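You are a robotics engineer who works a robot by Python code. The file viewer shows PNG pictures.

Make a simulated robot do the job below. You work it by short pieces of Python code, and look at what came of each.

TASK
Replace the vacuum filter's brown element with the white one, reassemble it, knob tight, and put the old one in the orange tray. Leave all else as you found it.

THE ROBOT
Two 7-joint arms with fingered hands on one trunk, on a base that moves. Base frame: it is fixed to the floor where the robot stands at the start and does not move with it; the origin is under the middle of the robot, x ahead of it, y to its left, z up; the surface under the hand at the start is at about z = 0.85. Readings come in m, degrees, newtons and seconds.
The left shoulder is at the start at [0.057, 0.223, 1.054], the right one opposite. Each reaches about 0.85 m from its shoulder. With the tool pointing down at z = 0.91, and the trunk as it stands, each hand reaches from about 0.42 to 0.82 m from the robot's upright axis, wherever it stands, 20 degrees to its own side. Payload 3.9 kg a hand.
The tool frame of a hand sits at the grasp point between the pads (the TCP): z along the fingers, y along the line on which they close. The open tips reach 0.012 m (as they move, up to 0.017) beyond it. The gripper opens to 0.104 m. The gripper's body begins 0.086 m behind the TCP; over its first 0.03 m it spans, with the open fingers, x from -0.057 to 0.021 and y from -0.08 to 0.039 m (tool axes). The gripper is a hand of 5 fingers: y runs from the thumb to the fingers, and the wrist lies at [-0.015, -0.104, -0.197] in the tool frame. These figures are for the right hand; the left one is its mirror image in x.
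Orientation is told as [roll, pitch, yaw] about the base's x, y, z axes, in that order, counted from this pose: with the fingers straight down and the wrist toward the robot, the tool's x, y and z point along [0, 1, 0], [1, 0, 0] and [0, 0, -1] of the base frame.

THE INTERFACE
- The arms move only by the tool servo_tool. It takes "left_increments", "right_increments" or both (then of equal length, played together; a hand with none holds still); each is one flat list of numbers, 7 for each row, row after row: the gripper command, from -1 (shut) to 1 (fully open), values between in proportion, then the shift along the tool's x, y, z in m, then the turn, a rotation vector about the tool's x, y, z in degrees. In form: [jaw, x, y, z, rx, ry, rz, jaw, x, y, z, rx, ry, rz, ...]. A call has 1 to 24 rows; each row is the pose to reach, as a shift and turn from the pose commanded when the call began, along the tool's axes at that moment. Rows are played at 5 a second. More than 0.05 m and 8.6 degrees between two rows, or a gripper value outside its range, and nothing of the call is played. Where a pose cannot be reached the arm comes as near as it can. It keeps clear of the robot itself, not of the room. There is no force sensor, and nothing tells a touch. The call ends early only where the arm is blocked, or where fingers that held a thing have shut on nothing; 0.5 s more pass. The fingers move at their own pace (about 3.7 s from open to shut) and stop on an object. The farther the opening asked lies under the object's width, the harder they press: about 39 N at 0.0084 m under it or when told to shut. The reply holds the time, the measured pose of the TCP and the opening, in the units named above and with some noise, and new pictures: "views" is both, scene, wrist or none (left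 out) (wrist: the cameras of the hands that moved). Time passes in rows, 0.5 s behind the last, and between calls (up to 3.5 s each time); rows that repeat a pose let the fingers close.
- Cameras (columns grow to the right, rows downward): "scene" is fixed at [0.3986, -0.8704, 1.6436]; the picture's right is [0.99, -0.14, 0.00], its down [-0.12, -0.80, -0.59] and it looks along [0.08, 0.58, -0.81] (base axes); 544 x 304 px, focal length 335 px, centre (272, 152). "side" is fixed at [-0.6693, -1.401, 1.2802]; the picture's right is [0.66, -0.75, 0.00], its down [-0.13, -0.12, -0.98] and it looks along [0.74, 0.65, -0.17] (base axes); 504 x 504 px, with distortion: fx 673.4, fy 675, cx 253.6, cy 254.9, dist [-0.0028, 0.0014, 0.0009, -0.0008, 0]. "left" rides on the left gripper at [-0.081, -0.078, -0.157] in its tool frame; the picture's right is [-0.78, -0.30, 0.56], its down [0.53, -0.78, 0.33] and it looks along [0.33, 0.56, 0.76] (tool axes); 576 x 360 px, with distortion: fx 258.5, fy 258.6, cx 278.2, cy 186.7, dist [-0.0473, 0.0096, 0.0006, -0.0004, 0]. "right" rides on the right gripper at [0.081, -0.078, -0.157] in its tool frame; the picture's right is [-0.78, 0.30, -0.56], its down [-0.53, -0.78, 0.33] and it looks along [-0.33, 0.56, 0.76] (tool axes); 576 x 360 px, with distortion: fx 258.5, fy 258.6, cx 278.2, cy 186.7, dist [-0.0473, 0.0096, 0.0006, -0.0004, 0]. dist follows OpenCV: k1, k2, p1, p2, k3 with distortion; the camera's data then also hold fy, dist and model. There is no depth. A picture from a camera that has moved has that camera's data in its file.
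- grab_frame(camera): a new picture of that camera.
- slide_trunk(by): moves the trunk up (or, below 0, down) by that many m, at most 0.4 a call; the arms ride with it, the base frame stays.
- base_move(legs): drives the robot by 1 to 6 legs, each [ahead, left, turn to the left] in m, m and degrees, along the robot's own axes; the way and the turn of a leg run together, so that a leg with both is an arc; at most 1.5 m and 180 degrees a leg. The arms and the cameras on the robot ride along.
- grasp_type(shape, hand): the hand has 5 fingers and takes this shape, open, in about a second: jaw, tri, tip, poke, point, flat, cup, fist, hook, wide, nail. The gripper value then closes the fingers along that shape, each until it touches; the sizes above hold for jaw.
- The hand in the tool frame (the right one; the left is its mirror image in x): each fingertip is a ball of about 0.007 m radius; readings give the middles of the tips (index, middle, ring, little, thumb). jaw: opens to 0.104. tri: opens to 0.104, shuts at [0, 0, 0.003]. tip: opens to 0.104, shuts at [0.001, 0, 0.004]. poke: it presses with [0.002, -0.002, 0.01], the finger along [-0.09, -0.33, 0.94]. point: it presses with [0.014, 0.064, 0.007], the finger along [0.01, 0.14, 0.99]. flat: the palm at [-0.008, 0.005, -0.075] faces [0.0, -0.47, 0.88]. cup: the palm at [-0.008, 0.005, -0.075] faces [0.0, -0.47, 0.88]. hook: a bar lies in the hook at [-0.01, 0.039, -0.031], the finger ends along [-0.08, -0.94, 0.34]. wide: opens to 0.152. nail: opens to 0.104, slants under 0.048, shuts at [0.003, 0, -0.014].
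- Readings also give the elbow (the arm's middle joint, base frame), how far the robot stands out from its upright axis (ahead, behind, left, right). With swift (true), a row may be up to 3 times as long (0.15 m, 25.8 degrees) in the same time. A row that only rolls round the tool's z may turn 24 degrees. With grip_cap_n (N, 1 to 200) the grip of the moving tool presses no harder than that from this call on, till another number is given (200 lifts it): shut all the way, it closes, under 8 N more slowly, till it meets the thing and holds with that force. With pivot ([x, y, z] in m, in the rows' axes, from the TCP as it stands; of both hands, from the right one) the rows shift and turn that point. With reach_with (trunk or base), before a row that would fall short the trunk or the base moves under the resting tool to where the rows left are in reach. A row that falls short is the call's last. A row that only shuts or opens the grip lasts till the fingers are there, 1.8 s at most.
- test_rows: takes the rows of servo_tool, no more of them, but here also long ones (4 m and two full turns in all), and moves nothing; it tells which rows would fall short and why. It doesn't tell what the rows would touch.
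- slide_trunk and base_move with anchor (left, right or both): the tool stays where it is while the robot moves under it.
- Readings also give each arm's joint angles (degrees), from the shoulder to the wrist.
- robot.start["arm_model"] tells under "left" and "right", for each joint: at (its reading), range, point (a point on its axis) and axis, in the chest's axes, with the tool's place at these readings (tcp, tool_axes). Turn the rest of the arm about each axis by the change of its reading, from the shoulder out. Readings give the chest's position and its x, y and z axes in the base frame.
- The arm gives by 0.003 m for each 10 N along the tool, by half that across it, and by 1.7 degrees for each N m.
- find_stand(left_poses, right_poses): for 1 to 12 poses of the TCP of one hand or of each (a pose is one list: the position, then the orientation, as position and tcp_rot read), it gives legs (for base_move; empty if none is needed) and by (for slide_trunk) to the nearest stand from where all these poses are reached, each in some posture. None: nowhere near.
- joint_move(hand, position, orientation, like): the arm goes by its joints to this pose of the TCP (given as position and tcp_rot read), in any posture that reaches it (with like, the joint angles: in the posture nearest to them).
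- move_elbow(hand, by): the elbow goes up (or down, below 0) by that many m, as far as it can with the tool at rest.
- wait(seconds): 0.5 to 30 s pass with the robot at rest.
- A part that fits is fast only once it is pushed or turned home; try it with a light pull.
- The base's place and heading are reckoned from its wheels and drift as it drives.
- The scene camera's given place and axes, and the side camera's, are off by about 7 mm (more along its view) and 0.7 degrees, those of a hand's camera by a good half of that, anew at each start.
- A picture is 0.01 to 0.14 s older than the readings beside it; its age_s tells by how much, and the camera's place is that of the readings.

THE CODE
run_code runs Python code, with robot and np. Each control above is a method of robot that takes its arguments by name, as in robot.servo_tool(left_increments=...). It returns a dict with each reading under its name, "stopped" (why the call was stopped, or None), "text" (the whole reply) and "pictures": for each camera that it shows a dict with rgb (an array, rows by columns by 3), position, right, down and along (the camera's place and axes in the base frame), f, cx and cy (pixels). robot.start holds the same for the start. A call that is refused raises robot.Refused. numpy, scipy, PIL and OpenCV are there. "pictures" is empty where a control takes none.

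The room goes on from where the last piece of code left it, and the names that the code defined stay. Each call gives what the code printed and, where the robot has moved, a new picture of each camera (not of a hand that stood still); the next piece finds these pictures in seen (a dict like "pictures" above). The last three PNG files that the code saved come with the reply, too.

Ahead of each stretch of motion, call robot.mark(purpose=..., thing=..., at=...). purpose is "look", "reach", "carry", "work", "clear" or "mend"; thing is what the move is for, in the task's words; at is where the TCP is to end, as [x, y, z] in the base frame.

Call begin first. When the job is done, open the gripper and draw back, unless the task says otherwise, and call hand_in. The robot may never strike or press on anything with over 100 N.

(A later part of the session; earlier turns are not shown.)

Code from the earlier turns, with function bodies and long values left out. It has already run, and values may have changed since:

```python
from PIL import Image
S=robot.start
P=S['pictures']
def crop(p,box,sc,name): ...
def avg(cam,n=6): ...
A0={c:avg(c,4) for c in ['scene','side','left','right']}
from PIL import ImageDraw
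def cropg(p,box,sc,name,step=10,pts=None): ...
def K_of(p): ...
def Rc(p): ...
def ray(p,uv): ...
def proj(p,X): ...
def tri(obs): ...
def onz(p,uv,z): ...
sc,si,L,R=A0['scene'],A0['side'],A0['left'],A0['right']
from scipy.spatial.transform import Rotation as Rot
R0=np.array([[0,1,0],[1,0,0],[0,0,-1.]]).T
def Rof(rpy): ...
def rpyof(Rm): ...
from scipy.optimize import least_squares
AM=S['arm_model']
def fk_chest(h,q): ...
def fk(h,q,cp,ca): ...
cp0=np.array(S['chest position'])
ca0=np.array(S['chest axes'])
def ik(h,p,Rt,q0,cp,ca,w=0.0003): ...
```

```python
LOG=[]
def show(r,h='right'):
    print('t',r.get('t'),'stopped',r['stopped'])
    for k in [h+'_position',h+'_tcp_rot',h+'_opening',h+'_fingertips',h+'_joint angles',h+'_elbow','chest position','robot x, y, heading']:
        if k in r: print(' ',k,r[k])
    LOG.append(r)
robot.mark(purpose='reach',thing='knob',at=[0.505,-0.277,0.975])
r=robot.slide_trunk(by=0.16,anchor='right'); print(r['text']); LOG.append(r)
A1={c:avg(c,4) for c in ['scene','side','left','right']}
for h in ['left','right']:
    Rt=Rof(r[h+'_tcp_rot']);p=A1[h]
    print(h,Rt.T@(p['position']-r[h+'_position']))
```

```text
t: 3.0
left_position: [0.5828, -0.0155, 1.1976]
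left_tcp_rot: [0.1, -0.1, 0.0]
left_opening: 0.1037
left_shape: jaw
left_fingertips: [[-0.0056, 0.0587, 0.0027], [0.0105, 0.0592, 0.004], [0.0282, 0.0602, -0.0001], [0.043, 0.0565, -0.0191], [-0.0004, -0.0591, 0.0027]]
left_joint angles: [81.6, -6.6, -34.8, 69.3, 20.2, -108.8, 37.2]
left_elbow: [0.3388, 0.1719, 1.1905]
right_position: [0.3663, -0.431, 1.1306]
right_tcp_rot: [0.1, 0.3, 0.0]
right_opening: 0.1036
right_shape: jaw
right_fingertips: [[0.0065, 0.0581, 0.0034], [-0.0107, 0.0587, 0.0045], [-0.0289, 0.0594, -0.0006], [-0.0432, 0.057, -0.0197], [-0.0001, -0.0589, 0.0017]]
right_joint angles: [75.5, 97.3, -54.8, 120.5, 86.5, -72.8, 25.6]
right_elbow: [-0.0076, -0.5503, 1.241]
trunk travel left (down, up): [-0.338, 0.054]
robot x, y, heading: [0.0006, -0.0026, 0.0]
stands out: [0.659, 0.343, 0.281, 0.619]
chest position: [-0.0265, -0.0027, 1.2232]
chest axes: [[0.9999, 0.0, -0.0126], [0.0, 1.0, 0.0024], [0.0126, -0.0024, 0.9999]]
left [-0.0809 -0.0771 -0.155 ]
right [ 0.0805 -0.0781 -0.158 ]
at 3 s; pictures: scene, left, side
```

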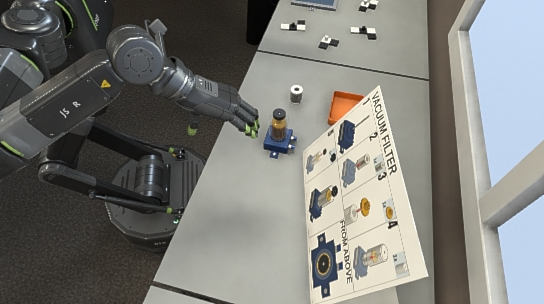

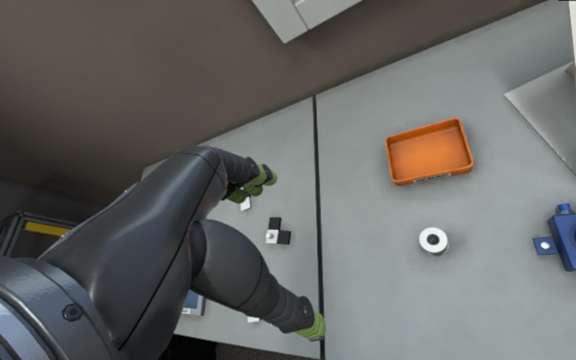

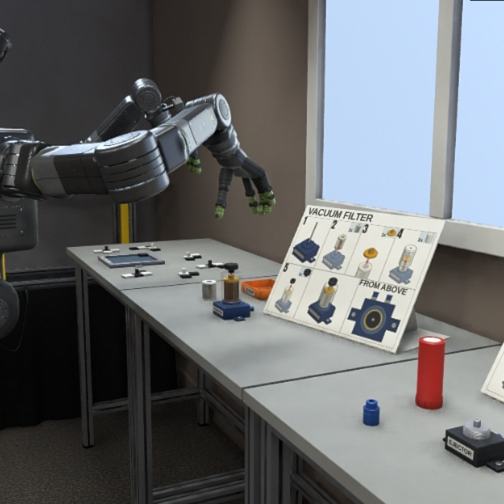

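```python
from scipy.spatial.transform import Slerp
CMD={'right':[np.array([0.3662,-0.4308,1.1315]),Rof([0,0.15,0]),1.0],'left':[np.array([0.5823,-0.0156,1.197]),Rof([0.05,0,0]),1.0]}
def jw(op): return float(np.clip(op/0.104*2-1,-1,1))
def mkrows(h,poses):
    p0,Rm0,_=CMD[h];rows=[]
    for p,Rm,j in poses:
        rows+= [float(j)]+list(map(float,Rm0.T@(p-p0)))+list(map(float,Rot.from_matrix(Rm0.T@Rm).as_rotvec(degrees=True)))
    return rows
def path(h,wps,start=None):
    # wps: (pos,rpy or R,jaw,n rows)
    p0,Rm0,j0=start if start is not None else CMD[h];out=[]
    for p,rpy,j,n in wps:
        p=np.array(p,float);Rm=Rof(rpy) if np.ndim(rpy)==1 else rpy
        sl=Slerp([0,1],Rot.from_matrix([Rm0,Rm]))
        for i in range(1,n+1):
            s=i/n;out.append((p0+(p-p0)*s,sl(s).as_matrix(),j))
        p0,Rm0,j0=p,Rm,j
    return out
HIST=[]
def play(h,poses,**kw):
    r=robot.servo_tool(**{h+'_increments':mkrows(h,poses)},**kw)
    if r['stopped'] is None: CMD[h]=list(poses[-1])
    else: print('!!!!',r['text'])
    show(r,h)
    print('  read-cmd',np.array(r[h+'_position'])-CMD[h][0],Rot.from_matrix(Rof(r[h+'_tcp_rot'])@CMD[h][1].T).as_rotvec(degrees=True))
    HIST.append((h,CMD[h][0].copy(),CMD[h][1].copy(),r))
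    return r
def go(h,wps,**kw): return play(h,path(h,wps),**kw)
def test(h,wps): 
    r=robot.test_rows(**{h+'_increments':mkrows(h,path(h,wps))});print(r['text'])
V={}
def snap(name,h='right',r=None,n=4):
    p=avg(h,n);p['cmd']=(CMD[h][0].copy(),CMD[h][1].copy());p['r']=r if r is not None else LOG[-1];p['h']=h;V[name]=p
    print(name,'cam in cmd tool',CMD[h][1].T@(p['position']-CMD[h][0]))
    return p
V['R0']=A0['right'];V['R1']=A1['right'];V['L0']=A0['left'];V['L1']=A1['left']
r=robot.grasp_type(shape='tri',hand='right');show(r)
w=[([0.503,-0.277,1.035],[0,0,-30],jw(0.065),10)]
test('right',w)
r=go('right',w)
snap('R2')
cropg(A1['side'],(195,250,275,330),12,'b.png')
```

```text
t 3.9 stopped None
  right_position [0.366, -0.4316, 1.1315]
  right_tcp_rot [0.1, 0.2, 0.0]
  right_opening 0.1023
  right_fingertips [[0.0073, 0.0576, 0.0031], [-0.0088, 0.0593, 0.005], [-0.0252, -0.0076, -0.0497], [-0.0361, -0.0094, -0.0553], [-0.0001, -0.0589, 0.0017]]
  right_joint angles [75.6, 97.3, -54.7, 120.5, 86.6, -72.9, 25.6]
  right_elbow [-0.0076, -0.5503, 1.241]
  chest position [-0.0266, -0.0026, 1.2232]
  robot x, y, heading [0.0006, -0.0026, 0.0]
every row is in reach
right fingertips at the last pose, as now bent (base frame): [[0.556, -0.298, 1.035], [0.548, -0.313, 1.034], [0.483, -0.294, 1.087], [0.475, -0.302, 1.092], [0.451, -0.246, 1.035]]
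t 7.1 stopped None
  right_position [0.5027, -0.2761, 1.0373]
  right_tcp_rot [0.2, 0.0, -29.8]
  right_opening 0.0647
  right_fingertips [[0.0088, 0.0387, 0.0041], [-0.0085, 0.0399, 0.0037], [-0.0251, -0.0072, -0.0555], [-0.0363, -0.0079, -0.0607], [0.0002, -0.0397, 0.0028]]
  right_joint angles [71.7, 51.7, -63.4, 111.5, 45.5, -99.2, 77.9]
  right_elbow [0.2222, -0.4671, 1.1616]
  chest position [-0.0252, -0.002, 1.2235]
  robot x, y, heading [0.0006, -0.0026, 0.0]
  read-cmd [-0.0003  0.0009  0.0023] [ 0.1734 -0.0997  0.2   ]
R2 cam in cmd tool [ 0.0796 -0.0774 -0.1584]
at 7 s; pictures: scene, right, side, b.png
```

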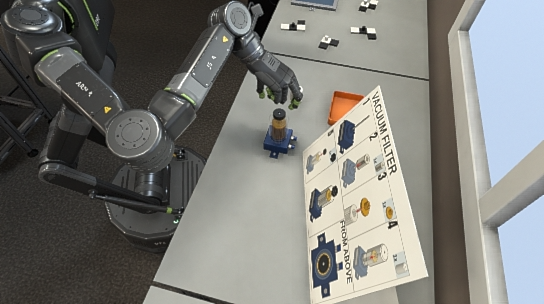

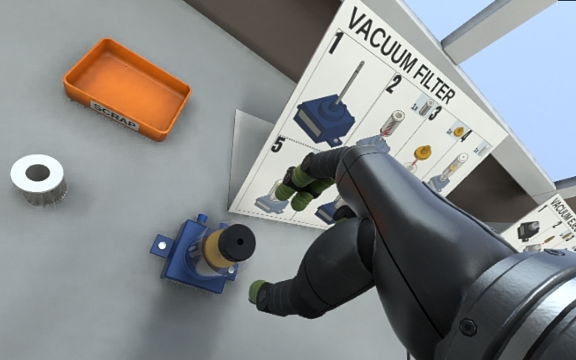

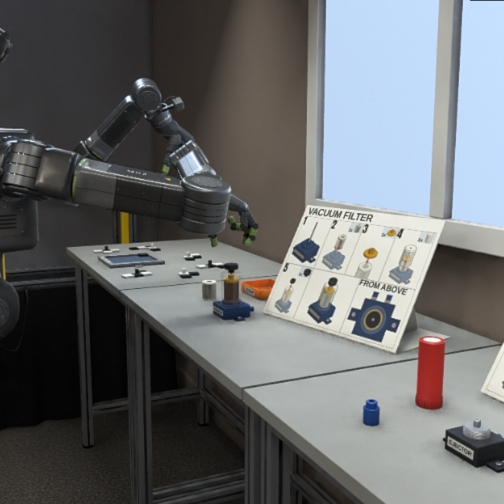

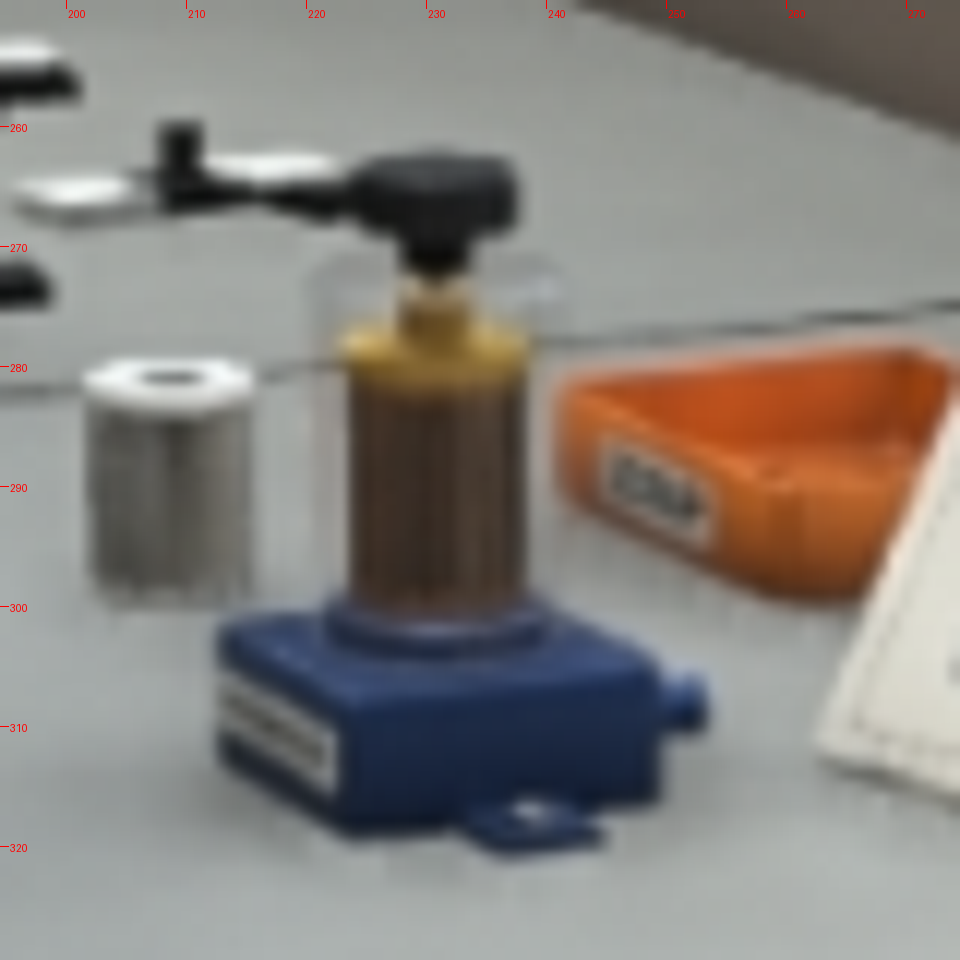

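```python
cropg(V['R2'],(142,200,282,320),8,'a.png')
cropg(V['R2'],(0,140,80,215),10,'b.png')
cropg(V['L1'],(405,195,576,275),7,'c.png')
```

```text
at 7 s; pictures: a.png, b.png, c.png
```

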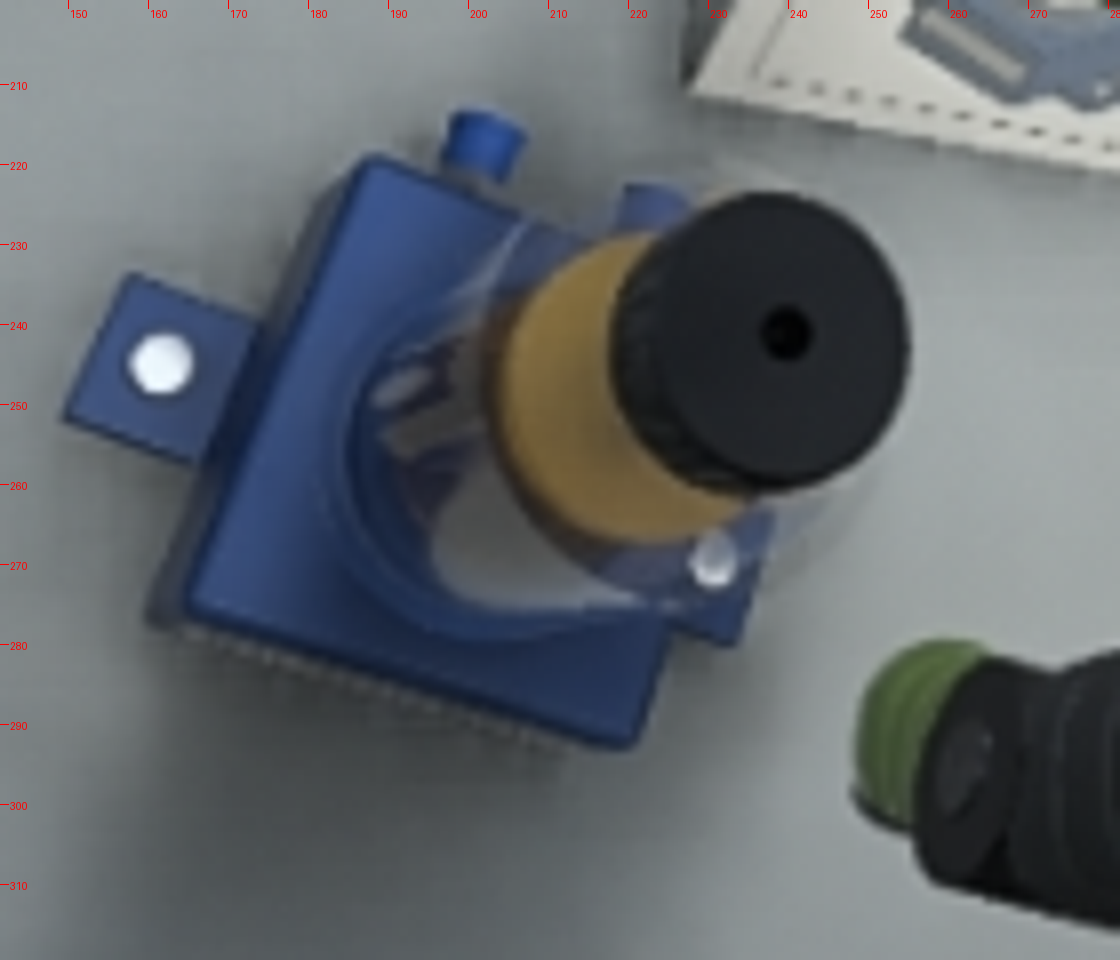

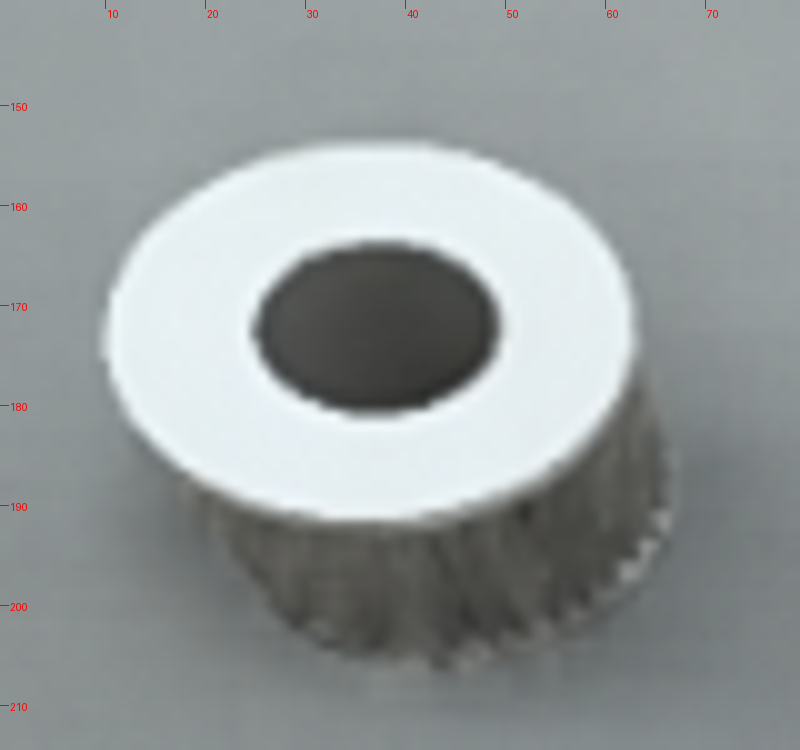

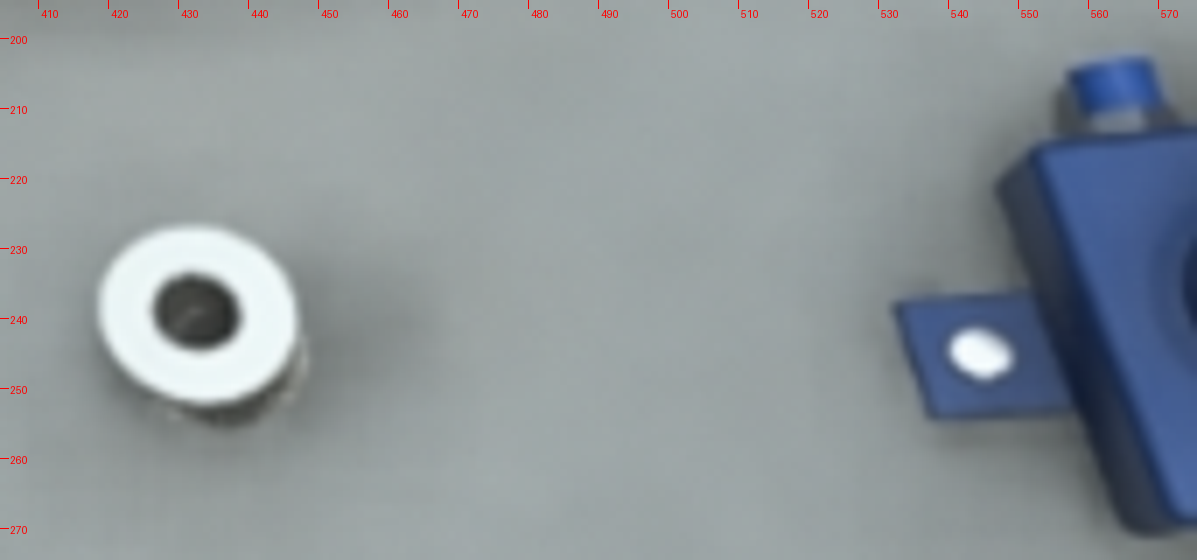

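```python
V['sc']=A1['scene'];V['si']=A1['side']
CAMOF=lambda n:{'R':'right','L':'left'}.get(n[0],n[:2])
OBS={
'K':{'R0':(153.9,105.9),'sc':(278.9,112.4),'si':(230.8,264.0),'R2':(239.7,241.2)},
'W':{'R0':(79.7,39.1),'L0':(418.2,212.3),'sc':(296.3,88.7),'si':(208.6,280.9),'R2':(37.3,172.2),'L1':(432.6,239.0)},
'SL':{'R0':(122.3,124.7),'R2':(161.6,244.8),'L1':(544.6,245.0)},
'SR':{'R0':(158.3,170.6),'sc':(273.8,153.4),'si':(238.5,317)},
'TL1':{'R0':(112.3,124.5),'R2':(149.2,251.6),'L1':(537.2,254.6)},
'TL2':{'R0':(125.5,119.3),'R2':(157.6,233.2),'L1':(532.2,237.5),'L0':(565.3,207.5)},
'TR1':{'R0':(155.5,179.0),'sc':(268.7,156.3)},
'TR2':{'R0':(167.5,172.2),'sc':(277.2,158)},
'BBL':{'R0':(183.8,139),'sc':(302.7,151),'si':(262.5,312.5),'R2':(227.8,211)},
'BTL':{'R0':(296.5,-0.7),'sc':(379,84.5),'si':(306.5,204.5)},
'BTR':{'R0':(453.3,181),'sc':(428,276),'si':(445,220)},
}
def corr(p,d,e=None):
    q=dict(p);Rm=Rc(p);pos=np.array(p['position'])+Rm@d[:3]
    Rm=Rm@Rot.from_rotvec(d[3:]).as_matrix()
    if e is not None:
        pos=pos+e[:3];Rm=Rot.from_rotvec(e[3:]).as_matrix()@Rm
    q['position']=pos;q['right'],q['down'],q['along']=Rm.T;return q
def fproj(p,X):
    Xc=(np.atleast_2d(X)-p['position'])@np.array([p['right'],p['down'],p['along']]).T
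    x=Xc[:,0]/Xc[:,2];y=Xc[:,1]/Xc[:,2];k1,k2,p1,p2,k3=p.get('dist',np.zeros(5));r2=x*x+y*y;g=1+k1*r2+k2*r2*r2
    return np.c_[p['f']*(x*g+2*p1*x*y+p2*(r2+2*x*x))+p['cx'],p.get('fy',p['f'])*(y*g+p1*(r2+2*y*y)+2*p2*x*y)+p['cy']]
CN=['sc','si','right','left']
def BA(extra=None,verbose=True):
    names=list(OBS);vs=sorted({v for o in OBS.values() for v in o});hv=[v for v in vs if v[0] in 'RL']
    X0=np.array([tri([(V[v],uv) for v,uv in OBS[n].items()])[0] for n in names])
    sg=np.r_[[.007,.007,.012]+[.012]*3,[.007,.007,.012]+[.012]*3,[.003,.003,.005]+[.006]*3,[.003,.003,.005]+[.006]*3,([.0007]*3+[.0015]*3)*len(hv)]
    n0=len(sg)
    def cams(x):
        d=x[:n0]*sg
        return {v:corr(V[v],d[6*CN.index(CAMOF(v)):][:6],d[24+6*hv.index(v):][:6] if v in hv else None) for v in vs}
    def f(x):
        C=cams(x);X=X0+x[n0:].reshape(-1,3)*0.01;res=[x[:n0]]
        for v in vs:
            idx=[i for i,n in enumerate(names) if v in OBS[n]]
            res.append(((fproj(C[v],X[idx])-np.array([OBS[names[i]][v] for i in idx]))/0.35).ravel())
        D=dict(zip(names,X))
        res.append([(D['SL'][2]-D['SR'][2])/0.0005]);res.append(((D['SL']+D['SR'])/2-D['K'])[:2]/0.0005)
        if extra: res.append(extra(D,C))
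        return np.concatenate(res)
    s=least_squares(f,np.zeros(n0+X0.size))
    cov=np.linalg.inv(s.jac.T@s.jac);sd=np.sqrt(np.diag(cov))
    X=X0+s.x[n0:].reshape(-1,3)*0.01;d=s.x[:n0]*sg
    global MOUNT,PT,CV
    MOUNT={c:d[6*i:6*i+6] for i,c in enumerate(CN)};PT=dict(zip(names,X));CV=cams(s.x)
    print('cost',2*s.cost,len(s.fun)-len(s.x))
    for i,c in enumerate(CN): print(c,MOUNT[c][:3]*1000,np.degrees(MOUNT[c][3:]),(sd[6*i:6*i+3]*sg[6*i:6*i+3]*1000).round(1))
    for i,n in enumerate(names): print(n,X[i],(sd[n0+3*i:][:3]*10).round(1),{v:tuple((fproj(CV[v],X[i])[0]-uv).round(1).tolist()) for v,uv in OBS[n].items()} if verbose else '')
    for i,v in enumerate(hv): print(v,(d[24+6*i:][:3]*1000).round(1),np.degrees(d[27+6*i:][:3]).round(2))
BA()
```

```text
cost 19.643577953242353 44
sc [-0.881   2.6542  5.176 ] [-0.3059  0.3584 -0.1921] [3.9 4.  4.2]
si [-1.5146 -4.8469 -6.5543] [ 0.0507 -0.1048 -0.1462] [5.7 5.6 7.5]
right [-0.9685  1.1405 -4.1575] [ 0.2197 -0.1057  0.2282] [2.3 2.  2.8]
left [ 1.9369 -2.119   0.907 ] [ 0.0725  0.0893 -0.1461] [2.4 2.3 3.1]
K [ 0.5074 -0.2745  0.9772] [1.9 2.  3.2] {'R0': (-0.0, 0.1), 'sc': (-0.0, -0.2), 'si': (-0.2, 0.1), 'R2': (0.0, 0.0)}
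W [ 0.5913 -0.1102  0.8973] [2.1 2.2 3.9] {'R0': (0.2, -0.1), 'L0': (0.1, -0.0), 'sc': (0.2, -0.3), 'si': (-0.1, 0.2), 'R2': (-0.0, 0.1), 'L1': (-0.1, 0.0)}
SL [ 0.5262 -0.2296  0.8545] [2.  2.1 3.6] {'R0': (0.1, -0.1), 'R2': (0.0, -0.1), 'L1': (-0.0, 0.2)}
SR [ 0.4882 -0.3192  0.8546] [2.  2.  3.6] {'R0': (-0.0, -0.1), 'sc': (-0.1, 0.0), 'si': (0.2, 0.1)}
TL1 [ 0.5196 -0.2165  0.848 ] [2.  2.1 3.7] {'R0': (-0.1, 0.0), 'R2': (-0.2, 0.0), 'L1': (0.1, -0.2)}
TL2 [ 0.5414 -0.2258  0.8495] [2.  2.1 3.6] {'R0': (0.1, -0.1), 'R2': (0.1, 0.1), 'L1': (-0.0, 0.0), 'L0': (-0.0, -0.0)}
TR1 [ 0.4738 -0.3235  0.8502] [2.2 2.1 4. ] {'R0': (-0.0, 0.2), 'sc': (0.2, -0.2)}
TR2 [ 0.4966 -0.3328  0.8498] [2.2 2.1 4. ] {'R0': (-0.0, 0.1), 'sc': (0.1, -0.1)}
BBL [ 0.5727 -0.3218  0.8509] [2.  2.  3.6] {'R0': (-0.1, 0.1), 'sc': (-0.1, 0.6), 'si': (-0.3, -0.4), 'R2': (-0.0, -0.2)}
BTL [ 0.7214 -0.345   1.1134] [2.6 1.9 3.4] {'R0': (-0.0, -0.2), 'sc': (-0.3, 0.1), 'si': (0.4, 0.1)}
BTR [ 0.658  -0.761   1.1137] [2.4 2.5 3.4] {'R0': (-0.1, 0.1), 'sc': (0.1, -0.0), 'si': (-0.0, -0.1)}
L0 [ 0.1 -0.1 -0.1] [-0.01 -0.01  0.  ]
L1 [-0.1 -0.   0. ] [-0.    0.01 -0.  ]
R0 [ 0.1 -0.   0. ] [ 0.01 -0.03 -0.03]
R2 [-0.2  0.2  0. ] [0.01 0.01 0.03]
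at 7 s; pictures: none, as the robot has not moved
```

```python
def cal(n): 
    p=V[n] if isinstance(n,str) else n
    return corr(p,MOUNT[CAMOF(n)])
def ballpts(p,c,rad,n=40):
    d=c-p['position'];d/=np.linalg.norm(d);a=np.cross(d,[0,0,1.]);a/=np.linalg.norm(a);b=np.cross(d,a)
    t=np.linspace(0,2*np.pi,n,endpoint=False)
    return fproj(p,c+rad*(np.outer(np.cos(t),a)+np.outer(np.sin(t),b)))
def circ(c,rad,n=60,Rm=np.eye(3)):
    t=np.linspace(0,2*np.pi,n,endpoint=False)
    return np.array(c)+rad*np.c_[np.cos(t),np.sin(t),0*t]@Rm.T
CT={'right':np.array([0.0807,-0.0782,-0.157]),'left':np.array([-0.0807,-0.0782,-0.157])}
def orth(M): U,_,Vt=np.linalg.svd(M);return U@Vt
RCT={'right':orth(np.array([[-0.776,-0.535,-0.3343],[0.295,-0.776,0.5575],[-0.5576,0.334,0.76]])),'left':orth(np.array([[-0.776,0.535,0.3343],[-0.295,-0.776,0.5575],[0.5576,0.334,0.76]]))}
def toolof(n):
    p=V[n];h=CAMOF(n);Rt=Rc(p)@RCT[h].T;return p['position']-Rt@CT[h],Rt
for n in ['R0','R1','R2','L0','L1']:
    a,b=toolof(n);print(n,a,rpyof(b))
a,b=toolof('R2');tips=np.array(V['R2']['r']['right_fingertips'])@b.T+a
p=cal('R2')
cropg(p,(210,150,350,320),6,'a.png',pts=np.vstack([ballpts(p,t,0.007) for t in tips[[0,1,4]]]+[fproj(p,circ(PT['K'],0.016)),fproj(p,circ(PT['K']-[0,0,.011],0.016))]))
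V['si2']=avg('side');V['sc2']=avg('scene')
p=cal('si2');cropg(p,(195,210,275,290),12,'b.png',pts=np.vstack([ballpts(p,t,0.007) for t in tips[[0,1,4]]]+[fproj(p,circ(PT['K'],0.016)),fproj(p,circ(PT['K']-[0,0,.011],0.016))]))
p=cal('sc2');cropg(p,(245,70,320,140),12,'c.png',pts=np.vstack([ballpts(p,t,0.007) for t in tips[[0,1,4]]]))
```

```text
R0 [ 0.3641 -0.431   1.1322] [-0.0345  0.1754  0.083 ]
R1 [ 0.3662 -0.4312  1.1315] [ 0.1212  0.3224 -0.061 ]
R2 [ 0.5035 -0.2775  1.0359] [  0.2369   0.1523 -29.8161]
L0 [ 0.5823 -0.0159  1.0374] [ 0.0714  0.1288 -0.0201]
L1 [ 0.5831 -0.0156  1.1953] [0.0911 0.1146 0.1217]
at 7 s; pictures: a.png, b.png, c.png
```

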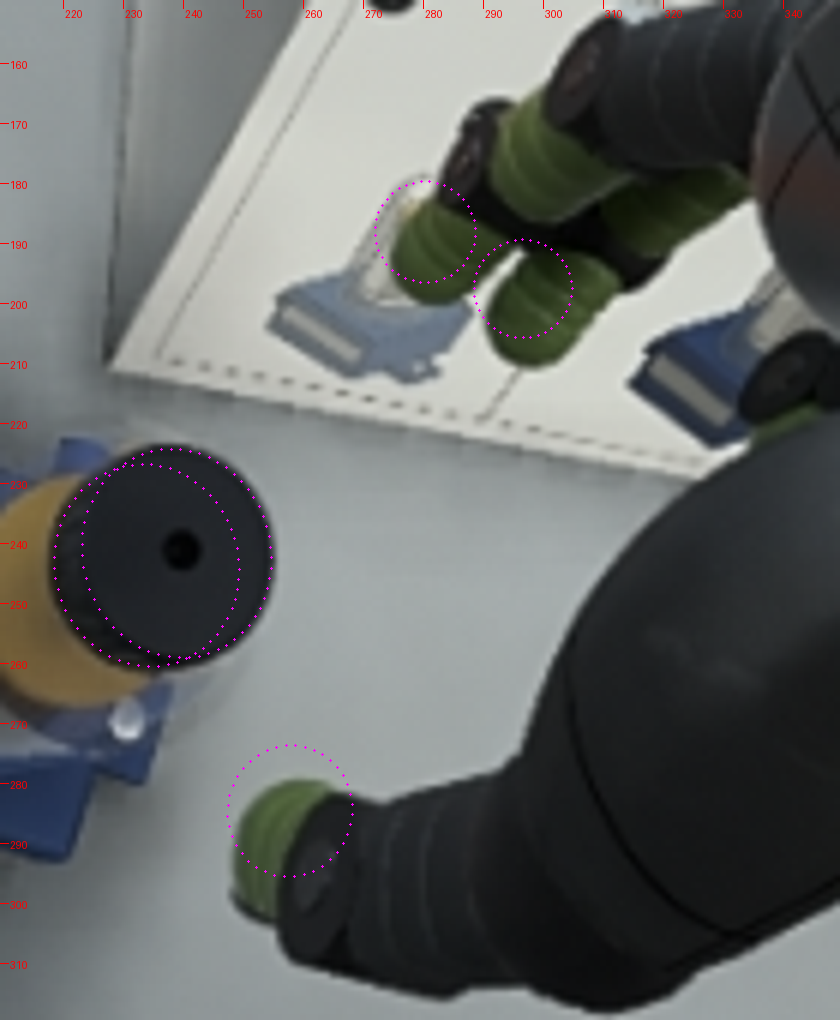

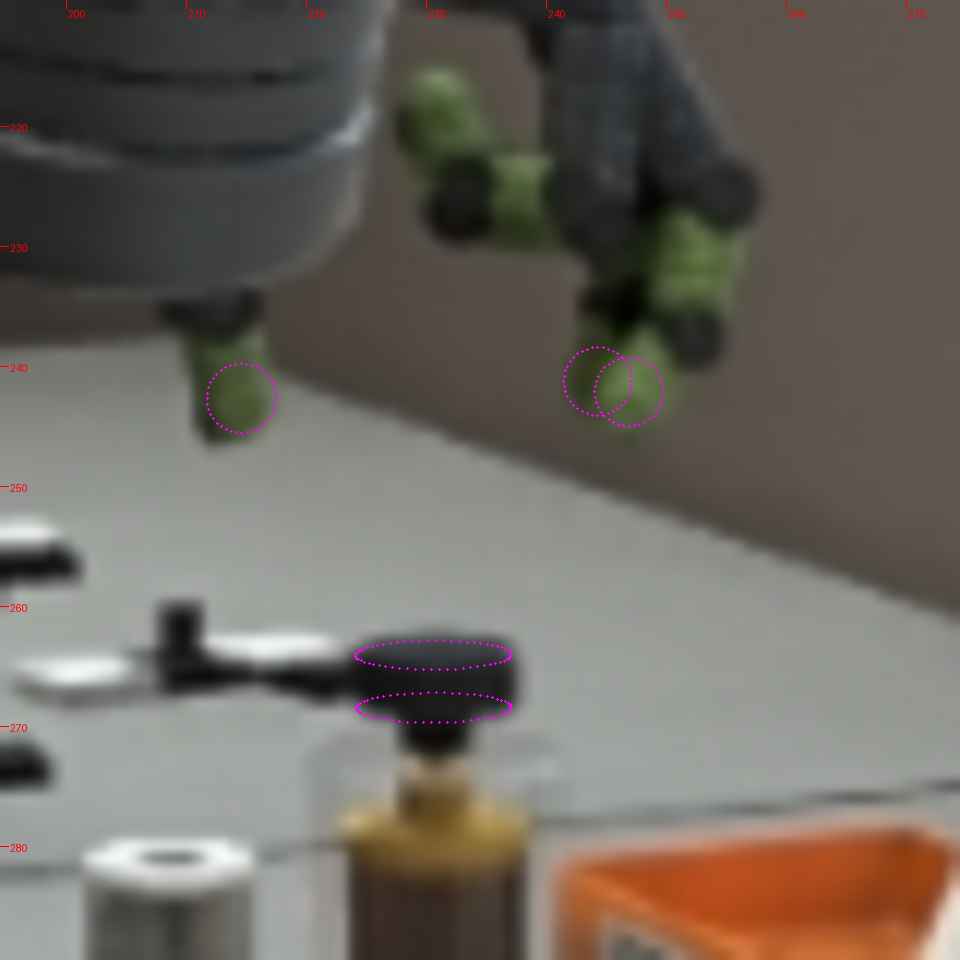

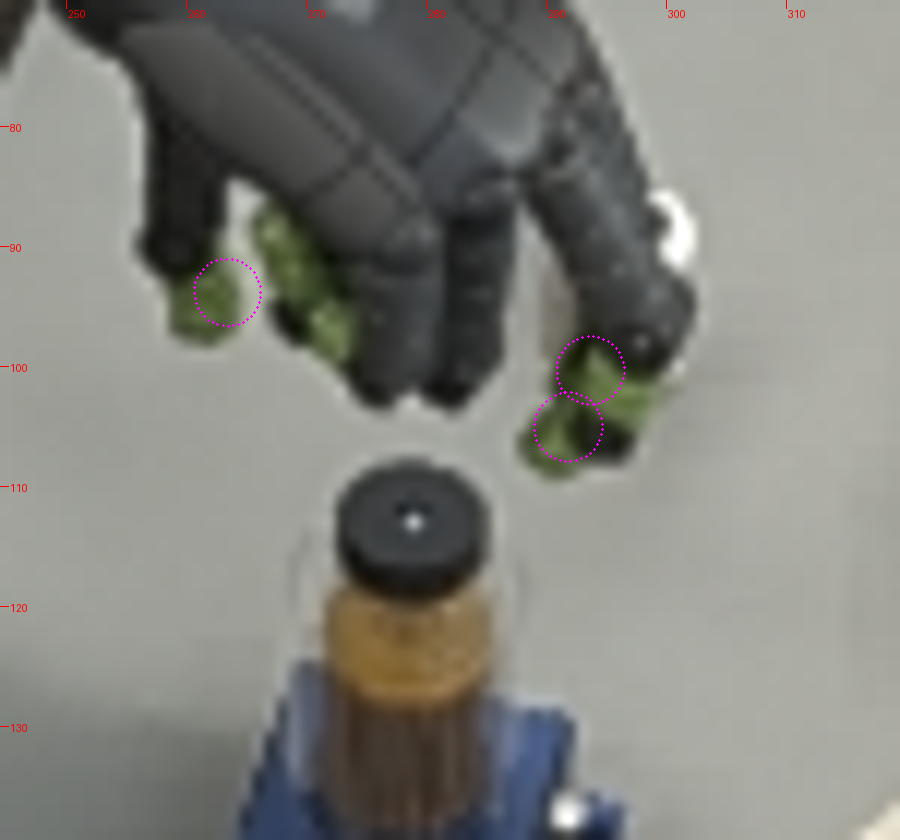

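```python
FT={'R2':(np.array(V['R2']['r']['right_fingertips'])[[0,1,4]],[(282.5,191.5),(297.8,202.5),(258.8,290.5)])}
tipsW=tips.copy()
def tool_cam(h,d):
    q=dict(V['R0' if h=='right' else 'L0']);q['position']=CT[h];q['right'],q['down'],q['along']=RCT[h].T
    return corr(q,d)
def BA(verbose=False):
    names=list(OBS);vs=sorted({v for o in OBS.values() for v in o});hv=[v for v in vs if v[0] in 'RL']
    X0=np.array([tri([(V[v],uv) for v,uv in OBS[n].items()])[0] for n in names])
    sg=np.r_[[.007,.007,.012]+[.012]*3,[.007,.007,.012]+[.012]*3,[.003,.003,.005]+[.006]*3,[.003,.003,.005]+[.006]*3,([.0007]*3+[.0015]*3)*len(hv)]
    n0=len(sg)
    def cams(x):
        d=x[:n0]*sg
        return {v:corr(V[v],d[6*CN.index(CAMOF(v)):][:6],d[24+6*hv.index(v):][:6] if v in hv else None) for v in vs}
    IDX={v:[i for i,n in enumerate(names) if v in OBS[n]] for v in vs}
    UV={v:np.array([OBS[names[i]][v] for i in IDX[v]]) for v in vs}
    def f(x):
        C=cams(x);X=X0+x[n0:].reshape(-1,3)*0.01;res=[x[:n0]];d=x[:n0]*sg
        for v in vs: res.append(((fproj(C[v],X[IDX[v]])-UV[v])/0.3).ravel())
        D=dict(zip(names,X))
        res.append([(D['SL'][2]-D['SR'][2])/0.0005]);res.append(((D['SL']+D['SR'])/2-D['K'])[:2]/0.0005)
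        for v,(T,uv) in FT.items():
            h=CAMOF(v);res.append(((fproj(tool_cam(h,d[6*CN.index(h):][:6]),T)-uv)/1.2).ravel())
        res.append(((fproj(C['sc'],tipsW[[1,4]])-[(290.4,106.5),(261.5,95.2)])/0.6).ravel())
        res.append(((fproj(C['si'],tipsW[[1,4]])-[(247.2,242.6),(214.0,243)])/0.6).ravel())
        return np.concatenate(res)
    s=least_squares(f,np.zeros(n0+X0.size),method='lm')
    cov=np.linalg.inv(s.jac.T@s.jac);sd=np.sqrt(np.diag(cov))
    X=X0+s.x[n0:].reshape(-1,3)*0.01;d=s.x[:n0]*sg
    global MOUNT,PT,CV
    MOUNT={c:d[6*i:6*i+6] for i,c in enumerate(CN)};PT=dict(zip(names,X));CV=cams(s.x)
    print('cost',2*s.cost,len(s.fun)-len(s.x),'tips',s.fun[-14:].round(1))
    for i,c in enumerate(CN): print(c,MOUNT[c][:3]*1000,np.degrees(MOUNT[c][3:]),(sd[6*i:6*i+3]*sg[6*i:6*i+3]*1000).round(1))
    for i,n in enumerate(names): print(n,X[i],(sd[n0+3*i:][:3]*10).round(1),{v:tuple((fproj(CV[v],X[i])[0]-uv).round(1).tolist()) for v,uv in OBS[n].items()} if verbose else '')
    for i,v in enumerate(hv): print(v,(d[24+6*i:][:3]*1000).round(1),np.degrees(d[27+6*i:][:3]).round(2))
BA()
p=cal('R2')
cropg(p,(210,150,350,320),6,'a.png',pts=np.vstack([ballpts(p,t,0.007) for t in tips[[0,1,4]]]))
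p=tool_cam('right',MOUNT['right']);cropg(p,(220,140,360,345),5,'b.png',pts=np.vstack([ballpts(p,t,0.007) for t in np.array(S['right_fingertips'])]))
p=tool_cam('left',MOUNT['left']);cropg(p,(210,140,350,345),5,'c.png',pts=np.vstack([ballpts(p,t,0.007) for t in np.array(S['left_fingertips'])]))
```

```text
cost 34.97279182800584 58 tips [-0.7  0.7  0.1 -0.6  0.6 -0.3  0.3 -0.7  1.1 -0.5 -1.   0.2  0.4  0.4]
sc [ 1.7827 -0.3171  6.7904] [-0.3221  0.3837 -0.0857] [3.2 3.4 3.4]
si [-2.8405 -5.4801 -1.3096] [ 0.0796 -0.033  -0.1558] [5.3 5.3 6.3]
right [-2.1088 -2.1906 -3.3851] [ 0.2642 -0.0768  0.2824] [0.8 0.9 1.2]
left [ 0.6322 -3.656   2.9857] [ 0.1475  0.0038 -0.1576] [1.9 1.8 2.3]
K [ 0.5108 -0.2726  0.978 ] [0.7 0.8 0.9] 
W [ 0.5944 -0.109   0.8986] [1.1 1.2 1.4] 
SL [ 0.5297 -0.228   0.8557] [0.9 1.  1.3] 
SR [ 0.4916 -0.3172  0.8557] [0.9 0.9 1.3] 
TL1 [ 0.5231 -0.2149  0.8492] [0.9 1.  1.6] 
TL2 [ 0.5448 -0.2241  0.8506] [0.9 1.  1.5] 
TR1 [ 0.4772 -0.3216  0.8516] [1.1 1.  2.1] 
TR2 [ 0.5    -0.3309  0.8511] [1.2 1.  2. ] 
BBL [ 0.576  -0.3199  0.852 ] [1.  1.  1.3] 
BTL [ 0.7246 -0.3432  1.1141] [1.6 1.1 1.2] 
BTR [ 0.6606 -0.7588  1.1145] [1.8 1.9 1.8] 
L0 [ 0.3 -0.1  0. ] [-0.01 -0.03  0.  ]
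L1 [-0.1 -0.  -0. ] [-0.    0.02 -0.  ]
R0 [ 0.5 -0.3  0. ] [-0.02 -0.06 -0.06]
R2 [-0.3  0.7  0. ] [0.05 0.02 0.05]
at 7 s; pictures: a.png, b.png, c.png
```

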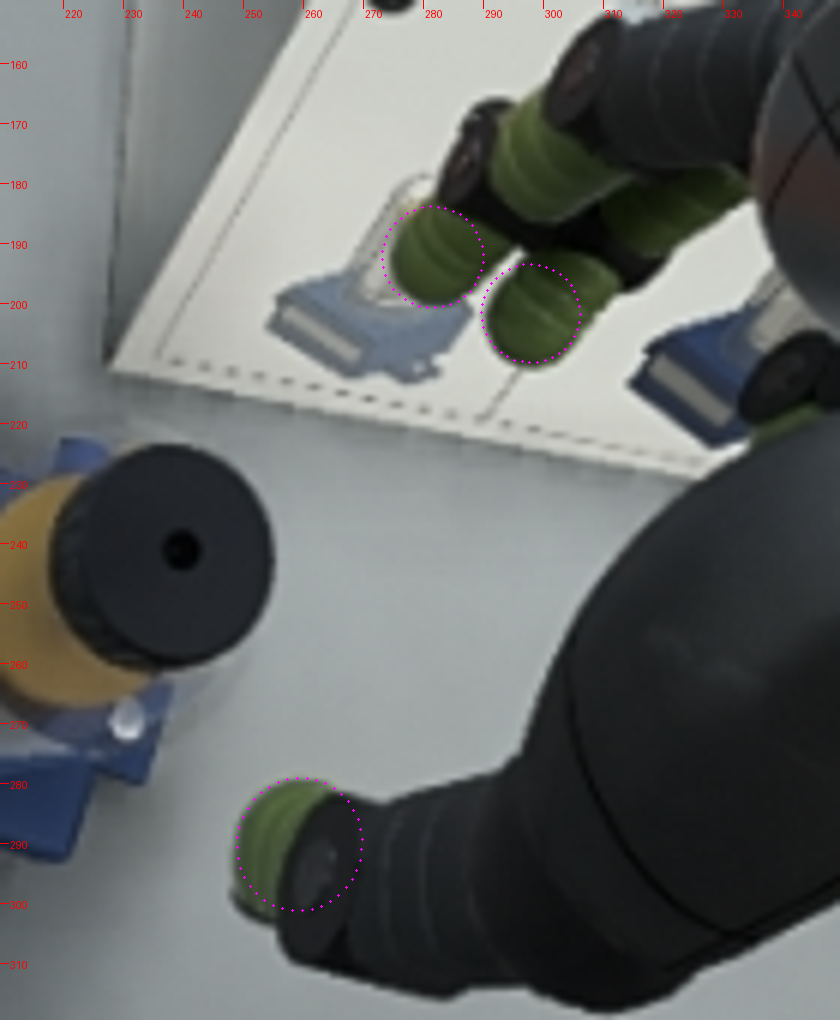

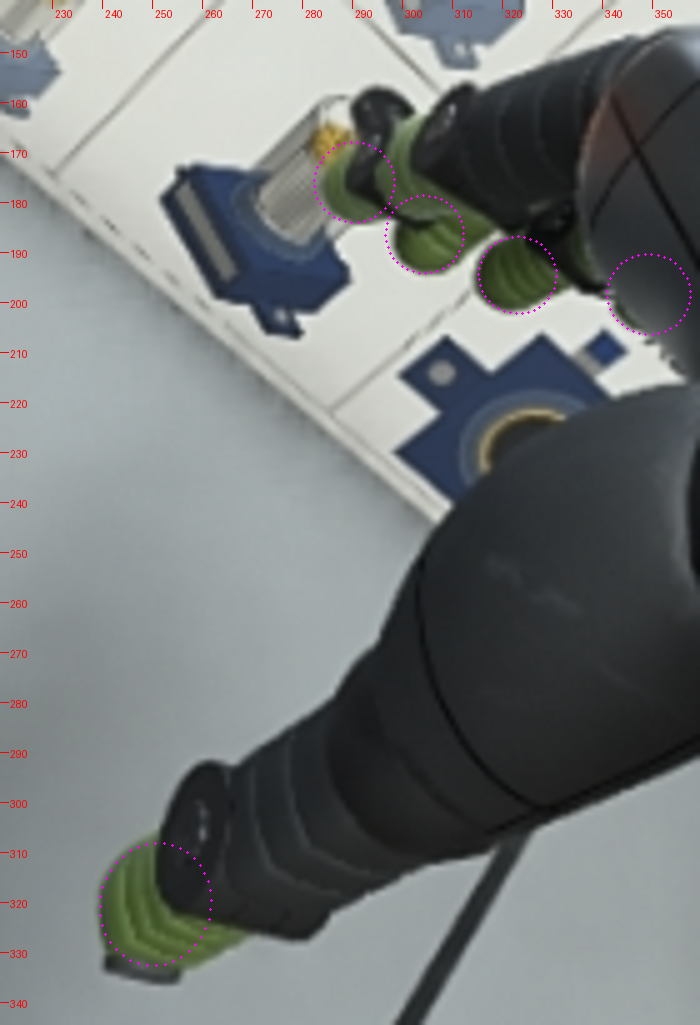

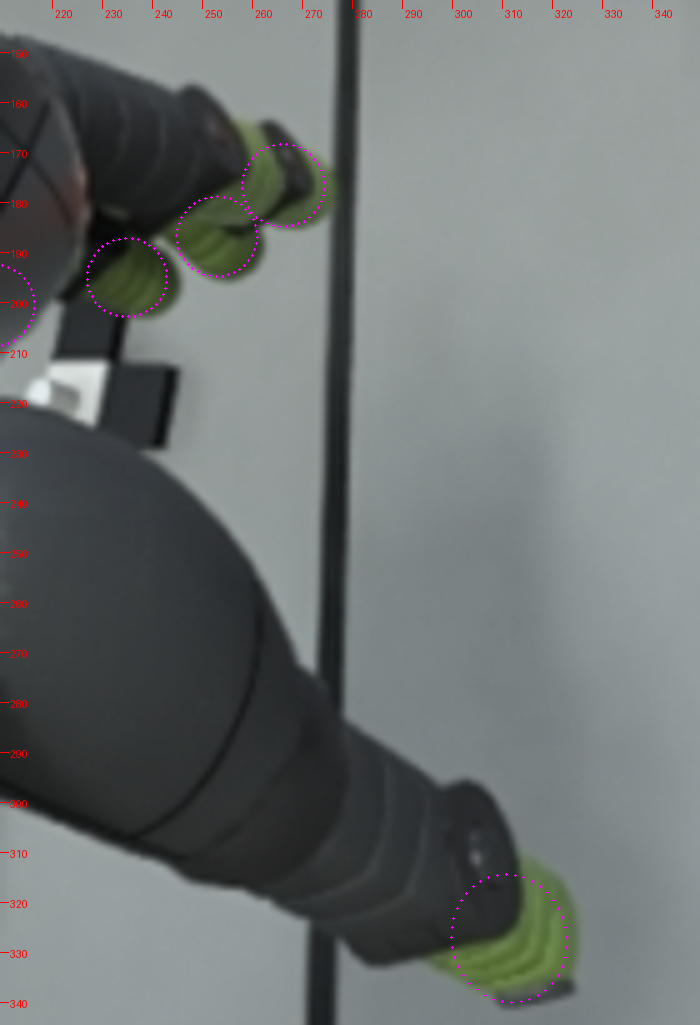

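```python
FT['L0']=(np.array(S['left_fingertips'])[[0,1,2,4]],[(268.5,177),(254.5,187.5),(237,195.2),(313.3,325.5)])
AX=np.array([0.5110,-0.2728])
robot.mark(purpose='reach',thing='knob',at=[*AX,0.975])
r=go('right',[([*AX,1.005],[0,0,-30],jw(0.052),2),([*AX,0.975],[0,0,-30],jw(0.046),3)])
snap('R3');a,b=toolof('R3');print(a,rpyof(b))
p=cal('R3')
cropg(p,(205,170,345,310),7,'a.png',pts=np.vstack([fproj(p,circ(PT['K'],0.0165)),fproj(p,PT['K'])]))
test('right',[([*AX,0.975],[0,0,50],-1,8),([*AX,0.975],[0,0,150],-1,10)])
```

```text
t 8.5 stopped None
  right_position [0.5104, -0.2722, 0.978]
  right_tcp_rot [0.3, 0.0, -29.8]
  right_opening 0.0443
  right_fingertips [[0.0077, 0.0294, 0.0046], [-0.0094, 0.0305, 0.0037], [-0.0251, -0.0072, -0.0555], [-0.0359, -0.0082, -0.0624], [0.0, -0.0307, 0.0035]]
  right_joint angles [66.5, 50.6, -67.5, 108.8, 39.8, -92.6, 80.5]
  right_elbow [0.219, -0.4647, 1.1402]
  chest position [-0.0251, -0.0022, 1.2234]
  robot x, y, heading [0.0006, -0.0026, 0.0]
  read-cmd [-0.0006  0.0006  0.003 ] [ 0.2601 -0.1495  0.2   ]
R3 cam in cmd tool [ 0.0792 -0.078  -0.1594]
[ 0.5107 -0.2736  0.977 ] [  0.1316   0.1266 -29.7902]
right hand would fall short: row 18 (row 18: joint 3, 7 at its end (1 is at the shoulder); short by 0.001 m and 56.0 degrees; another posture of the arm reaches the last pose; with reach_with the robot looks for a place from which the rows are in reach)
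right fingertips at the last pose, as now bent (base frame): [[0.48, -0.264, 0.973], [0.489, -0.249, 0.973], [0.528, -0.253, 1.032], [0.535, -0.244, 1.039], [0.537, -0.287, 0.974]]
at 9 s; pictures: scene, right, side, a.png
```

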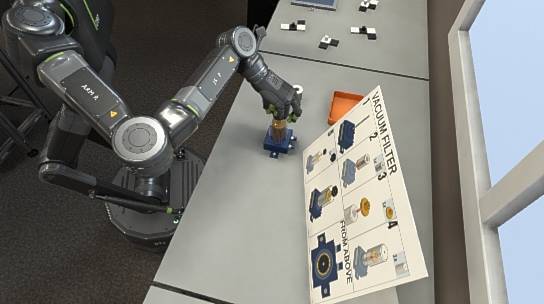

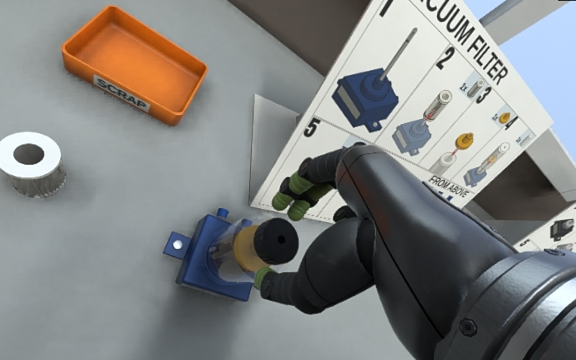

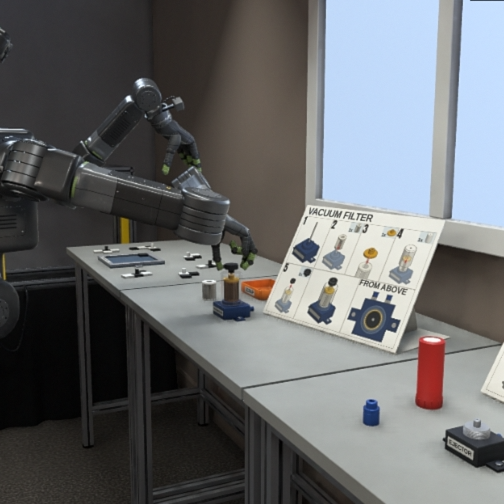

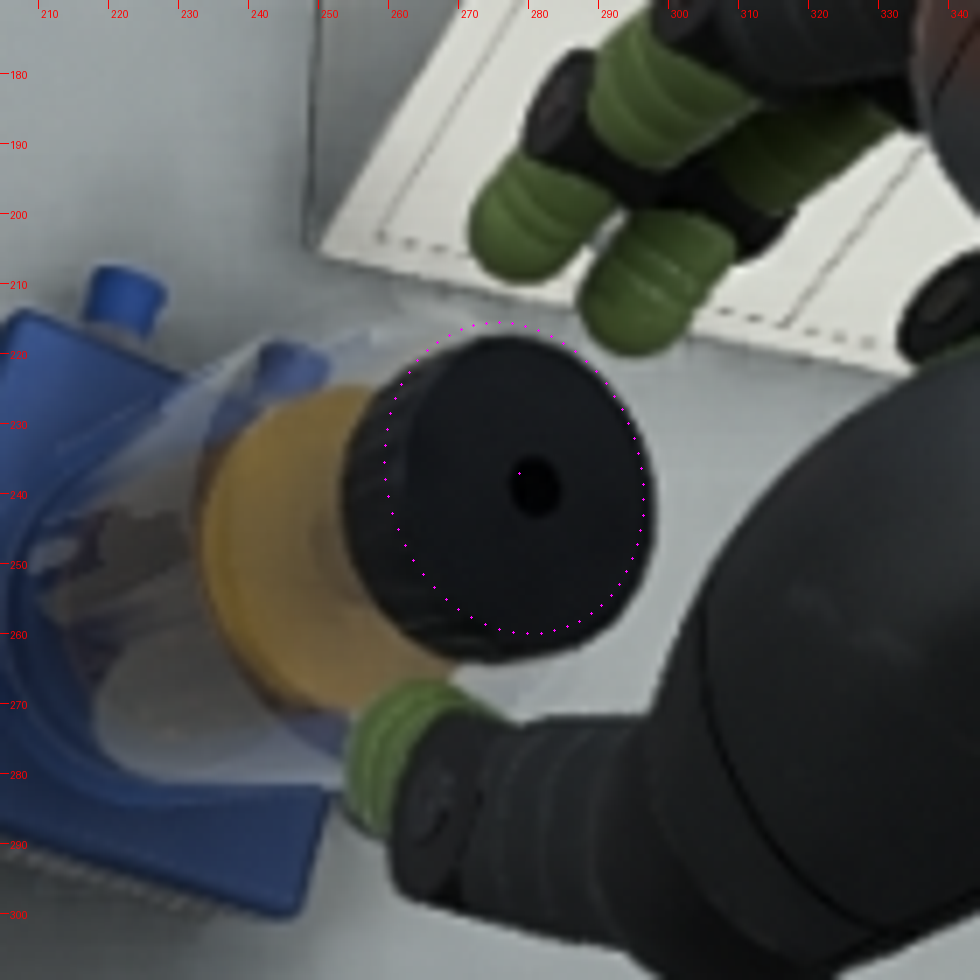

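```python
from scipy import ndimage as ndi
def blob(p,uv,rad,dark=True,ch=None,up=8):
    g=p['rgb'].astype(float);g=g.mean(2) if ch is None else g[:,:,ch]
    g=(g/255)**2.2
    xs=np.arange(-rad,rad+1e-6,1/up);X,Y=np.meshgrid(uv[0]+xs,uv[1]+xs)
    s=ndi.map_coordinates(g,[Y,X],order=1,mode='nearest')
    if dark:s=-s
    rr=np.hypot(X-uv[0],Y-uv[1])
    bg=np.median(s[(rr>rad*0.8)&(rr<=rad)]);fg=np.percentile(s[rr<rad*0.6],85)
    m=(s>(bg+fg)/2);lab,n=ndi.label(m)
    k=np.argmax([((lab==i+1)&(rr<rad*0.6)).sum() for i in range(n)])+1
    m=ndi.binary_fill_holes(lab==k)
    return (round(X[m].mean(),2),round(Y[m].mean(),2)),np.sqrt(m.sum()/np.pi)/up
def montage(n,names,fn,half=10,sc=14,marks=None):
    p=cal(n);tiles=[]
    for k in names:
        uv=OBS[k][n] if n in OBS[k] else fproj(p,PT[k])[0]
        if not(0<uv[0]<p['rgb'].shape[1] and 0<uv[1]<p['rgb'].shape[0]):continue
        x,y=int(round(uv[0])),int(round(uv[1]))
        cropg(p,(x-half,y-half,x+half+1,y+half+1),sc,'/tmp/t.bmp',step=5,pts=[uv])
        t=Image.open('/tmp/t.bmp').copy();ImageDraw.Draw(t).text((t.width-60,t.height-15),n+k,fill=(255,0,0));tiles.append(t)
    w=tiles[0].width;im=Image.new('RGB',(w*min(4,len(tiles)),w*((len(tiles)+3)//4)))
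    for i,t in enumerate(tiles): im.paste(t,(i%4*w,i//4*w))
    im.save(fn)
for n in ['R2','R3']:
    p=cal(n)
    for k,rad,dark,ch in [('K',8,True,None),('SL',7,False,0),('W',16,True,None)]:
        uv,_=blob(p,fproj(p,PT[k])[0],rad,dark,ch);uv,rr=blob(p,uv,rad,dark,ch);print(n,k,uv,rr,OBS[k].get(n),fproj(p,PT[k])[0]);OBS[k][n]=uv
OBS['BBL']['R3']=(249.8,205.2)
montage('R3',list(OBS),'a.png')
```

```text
R2 K (np.float64(239.75), np.float64(241.19)) 3.4878942017479186 (239.7, 241.2) [238.7993 241.6402]
R2 SL (np.float64(161.67), np.float64(245.12)) 3.3422578548434 (161.6, 244.8) [160.6843 245.1635]
R2 W (np.float64(37.3), np.float64(172.37)) 10.418906774350939 (37.3, 172.2) [ 35.6242 172.6683]
R3 K (np.float64(280.98), np.float64(239.17)) 4.195419167087993 None [278.7738 237.2121]
R3 SL (np.float64(176.9), np.float64(244.52)) 3.7517016512096872 None [175.5854 242.6572]
R3 W (np.float64(28.45), np.float64(153.81)) 12.93912875539658 None [ 26.6035 151.8236]
at 9 s; pictures: a.png
```

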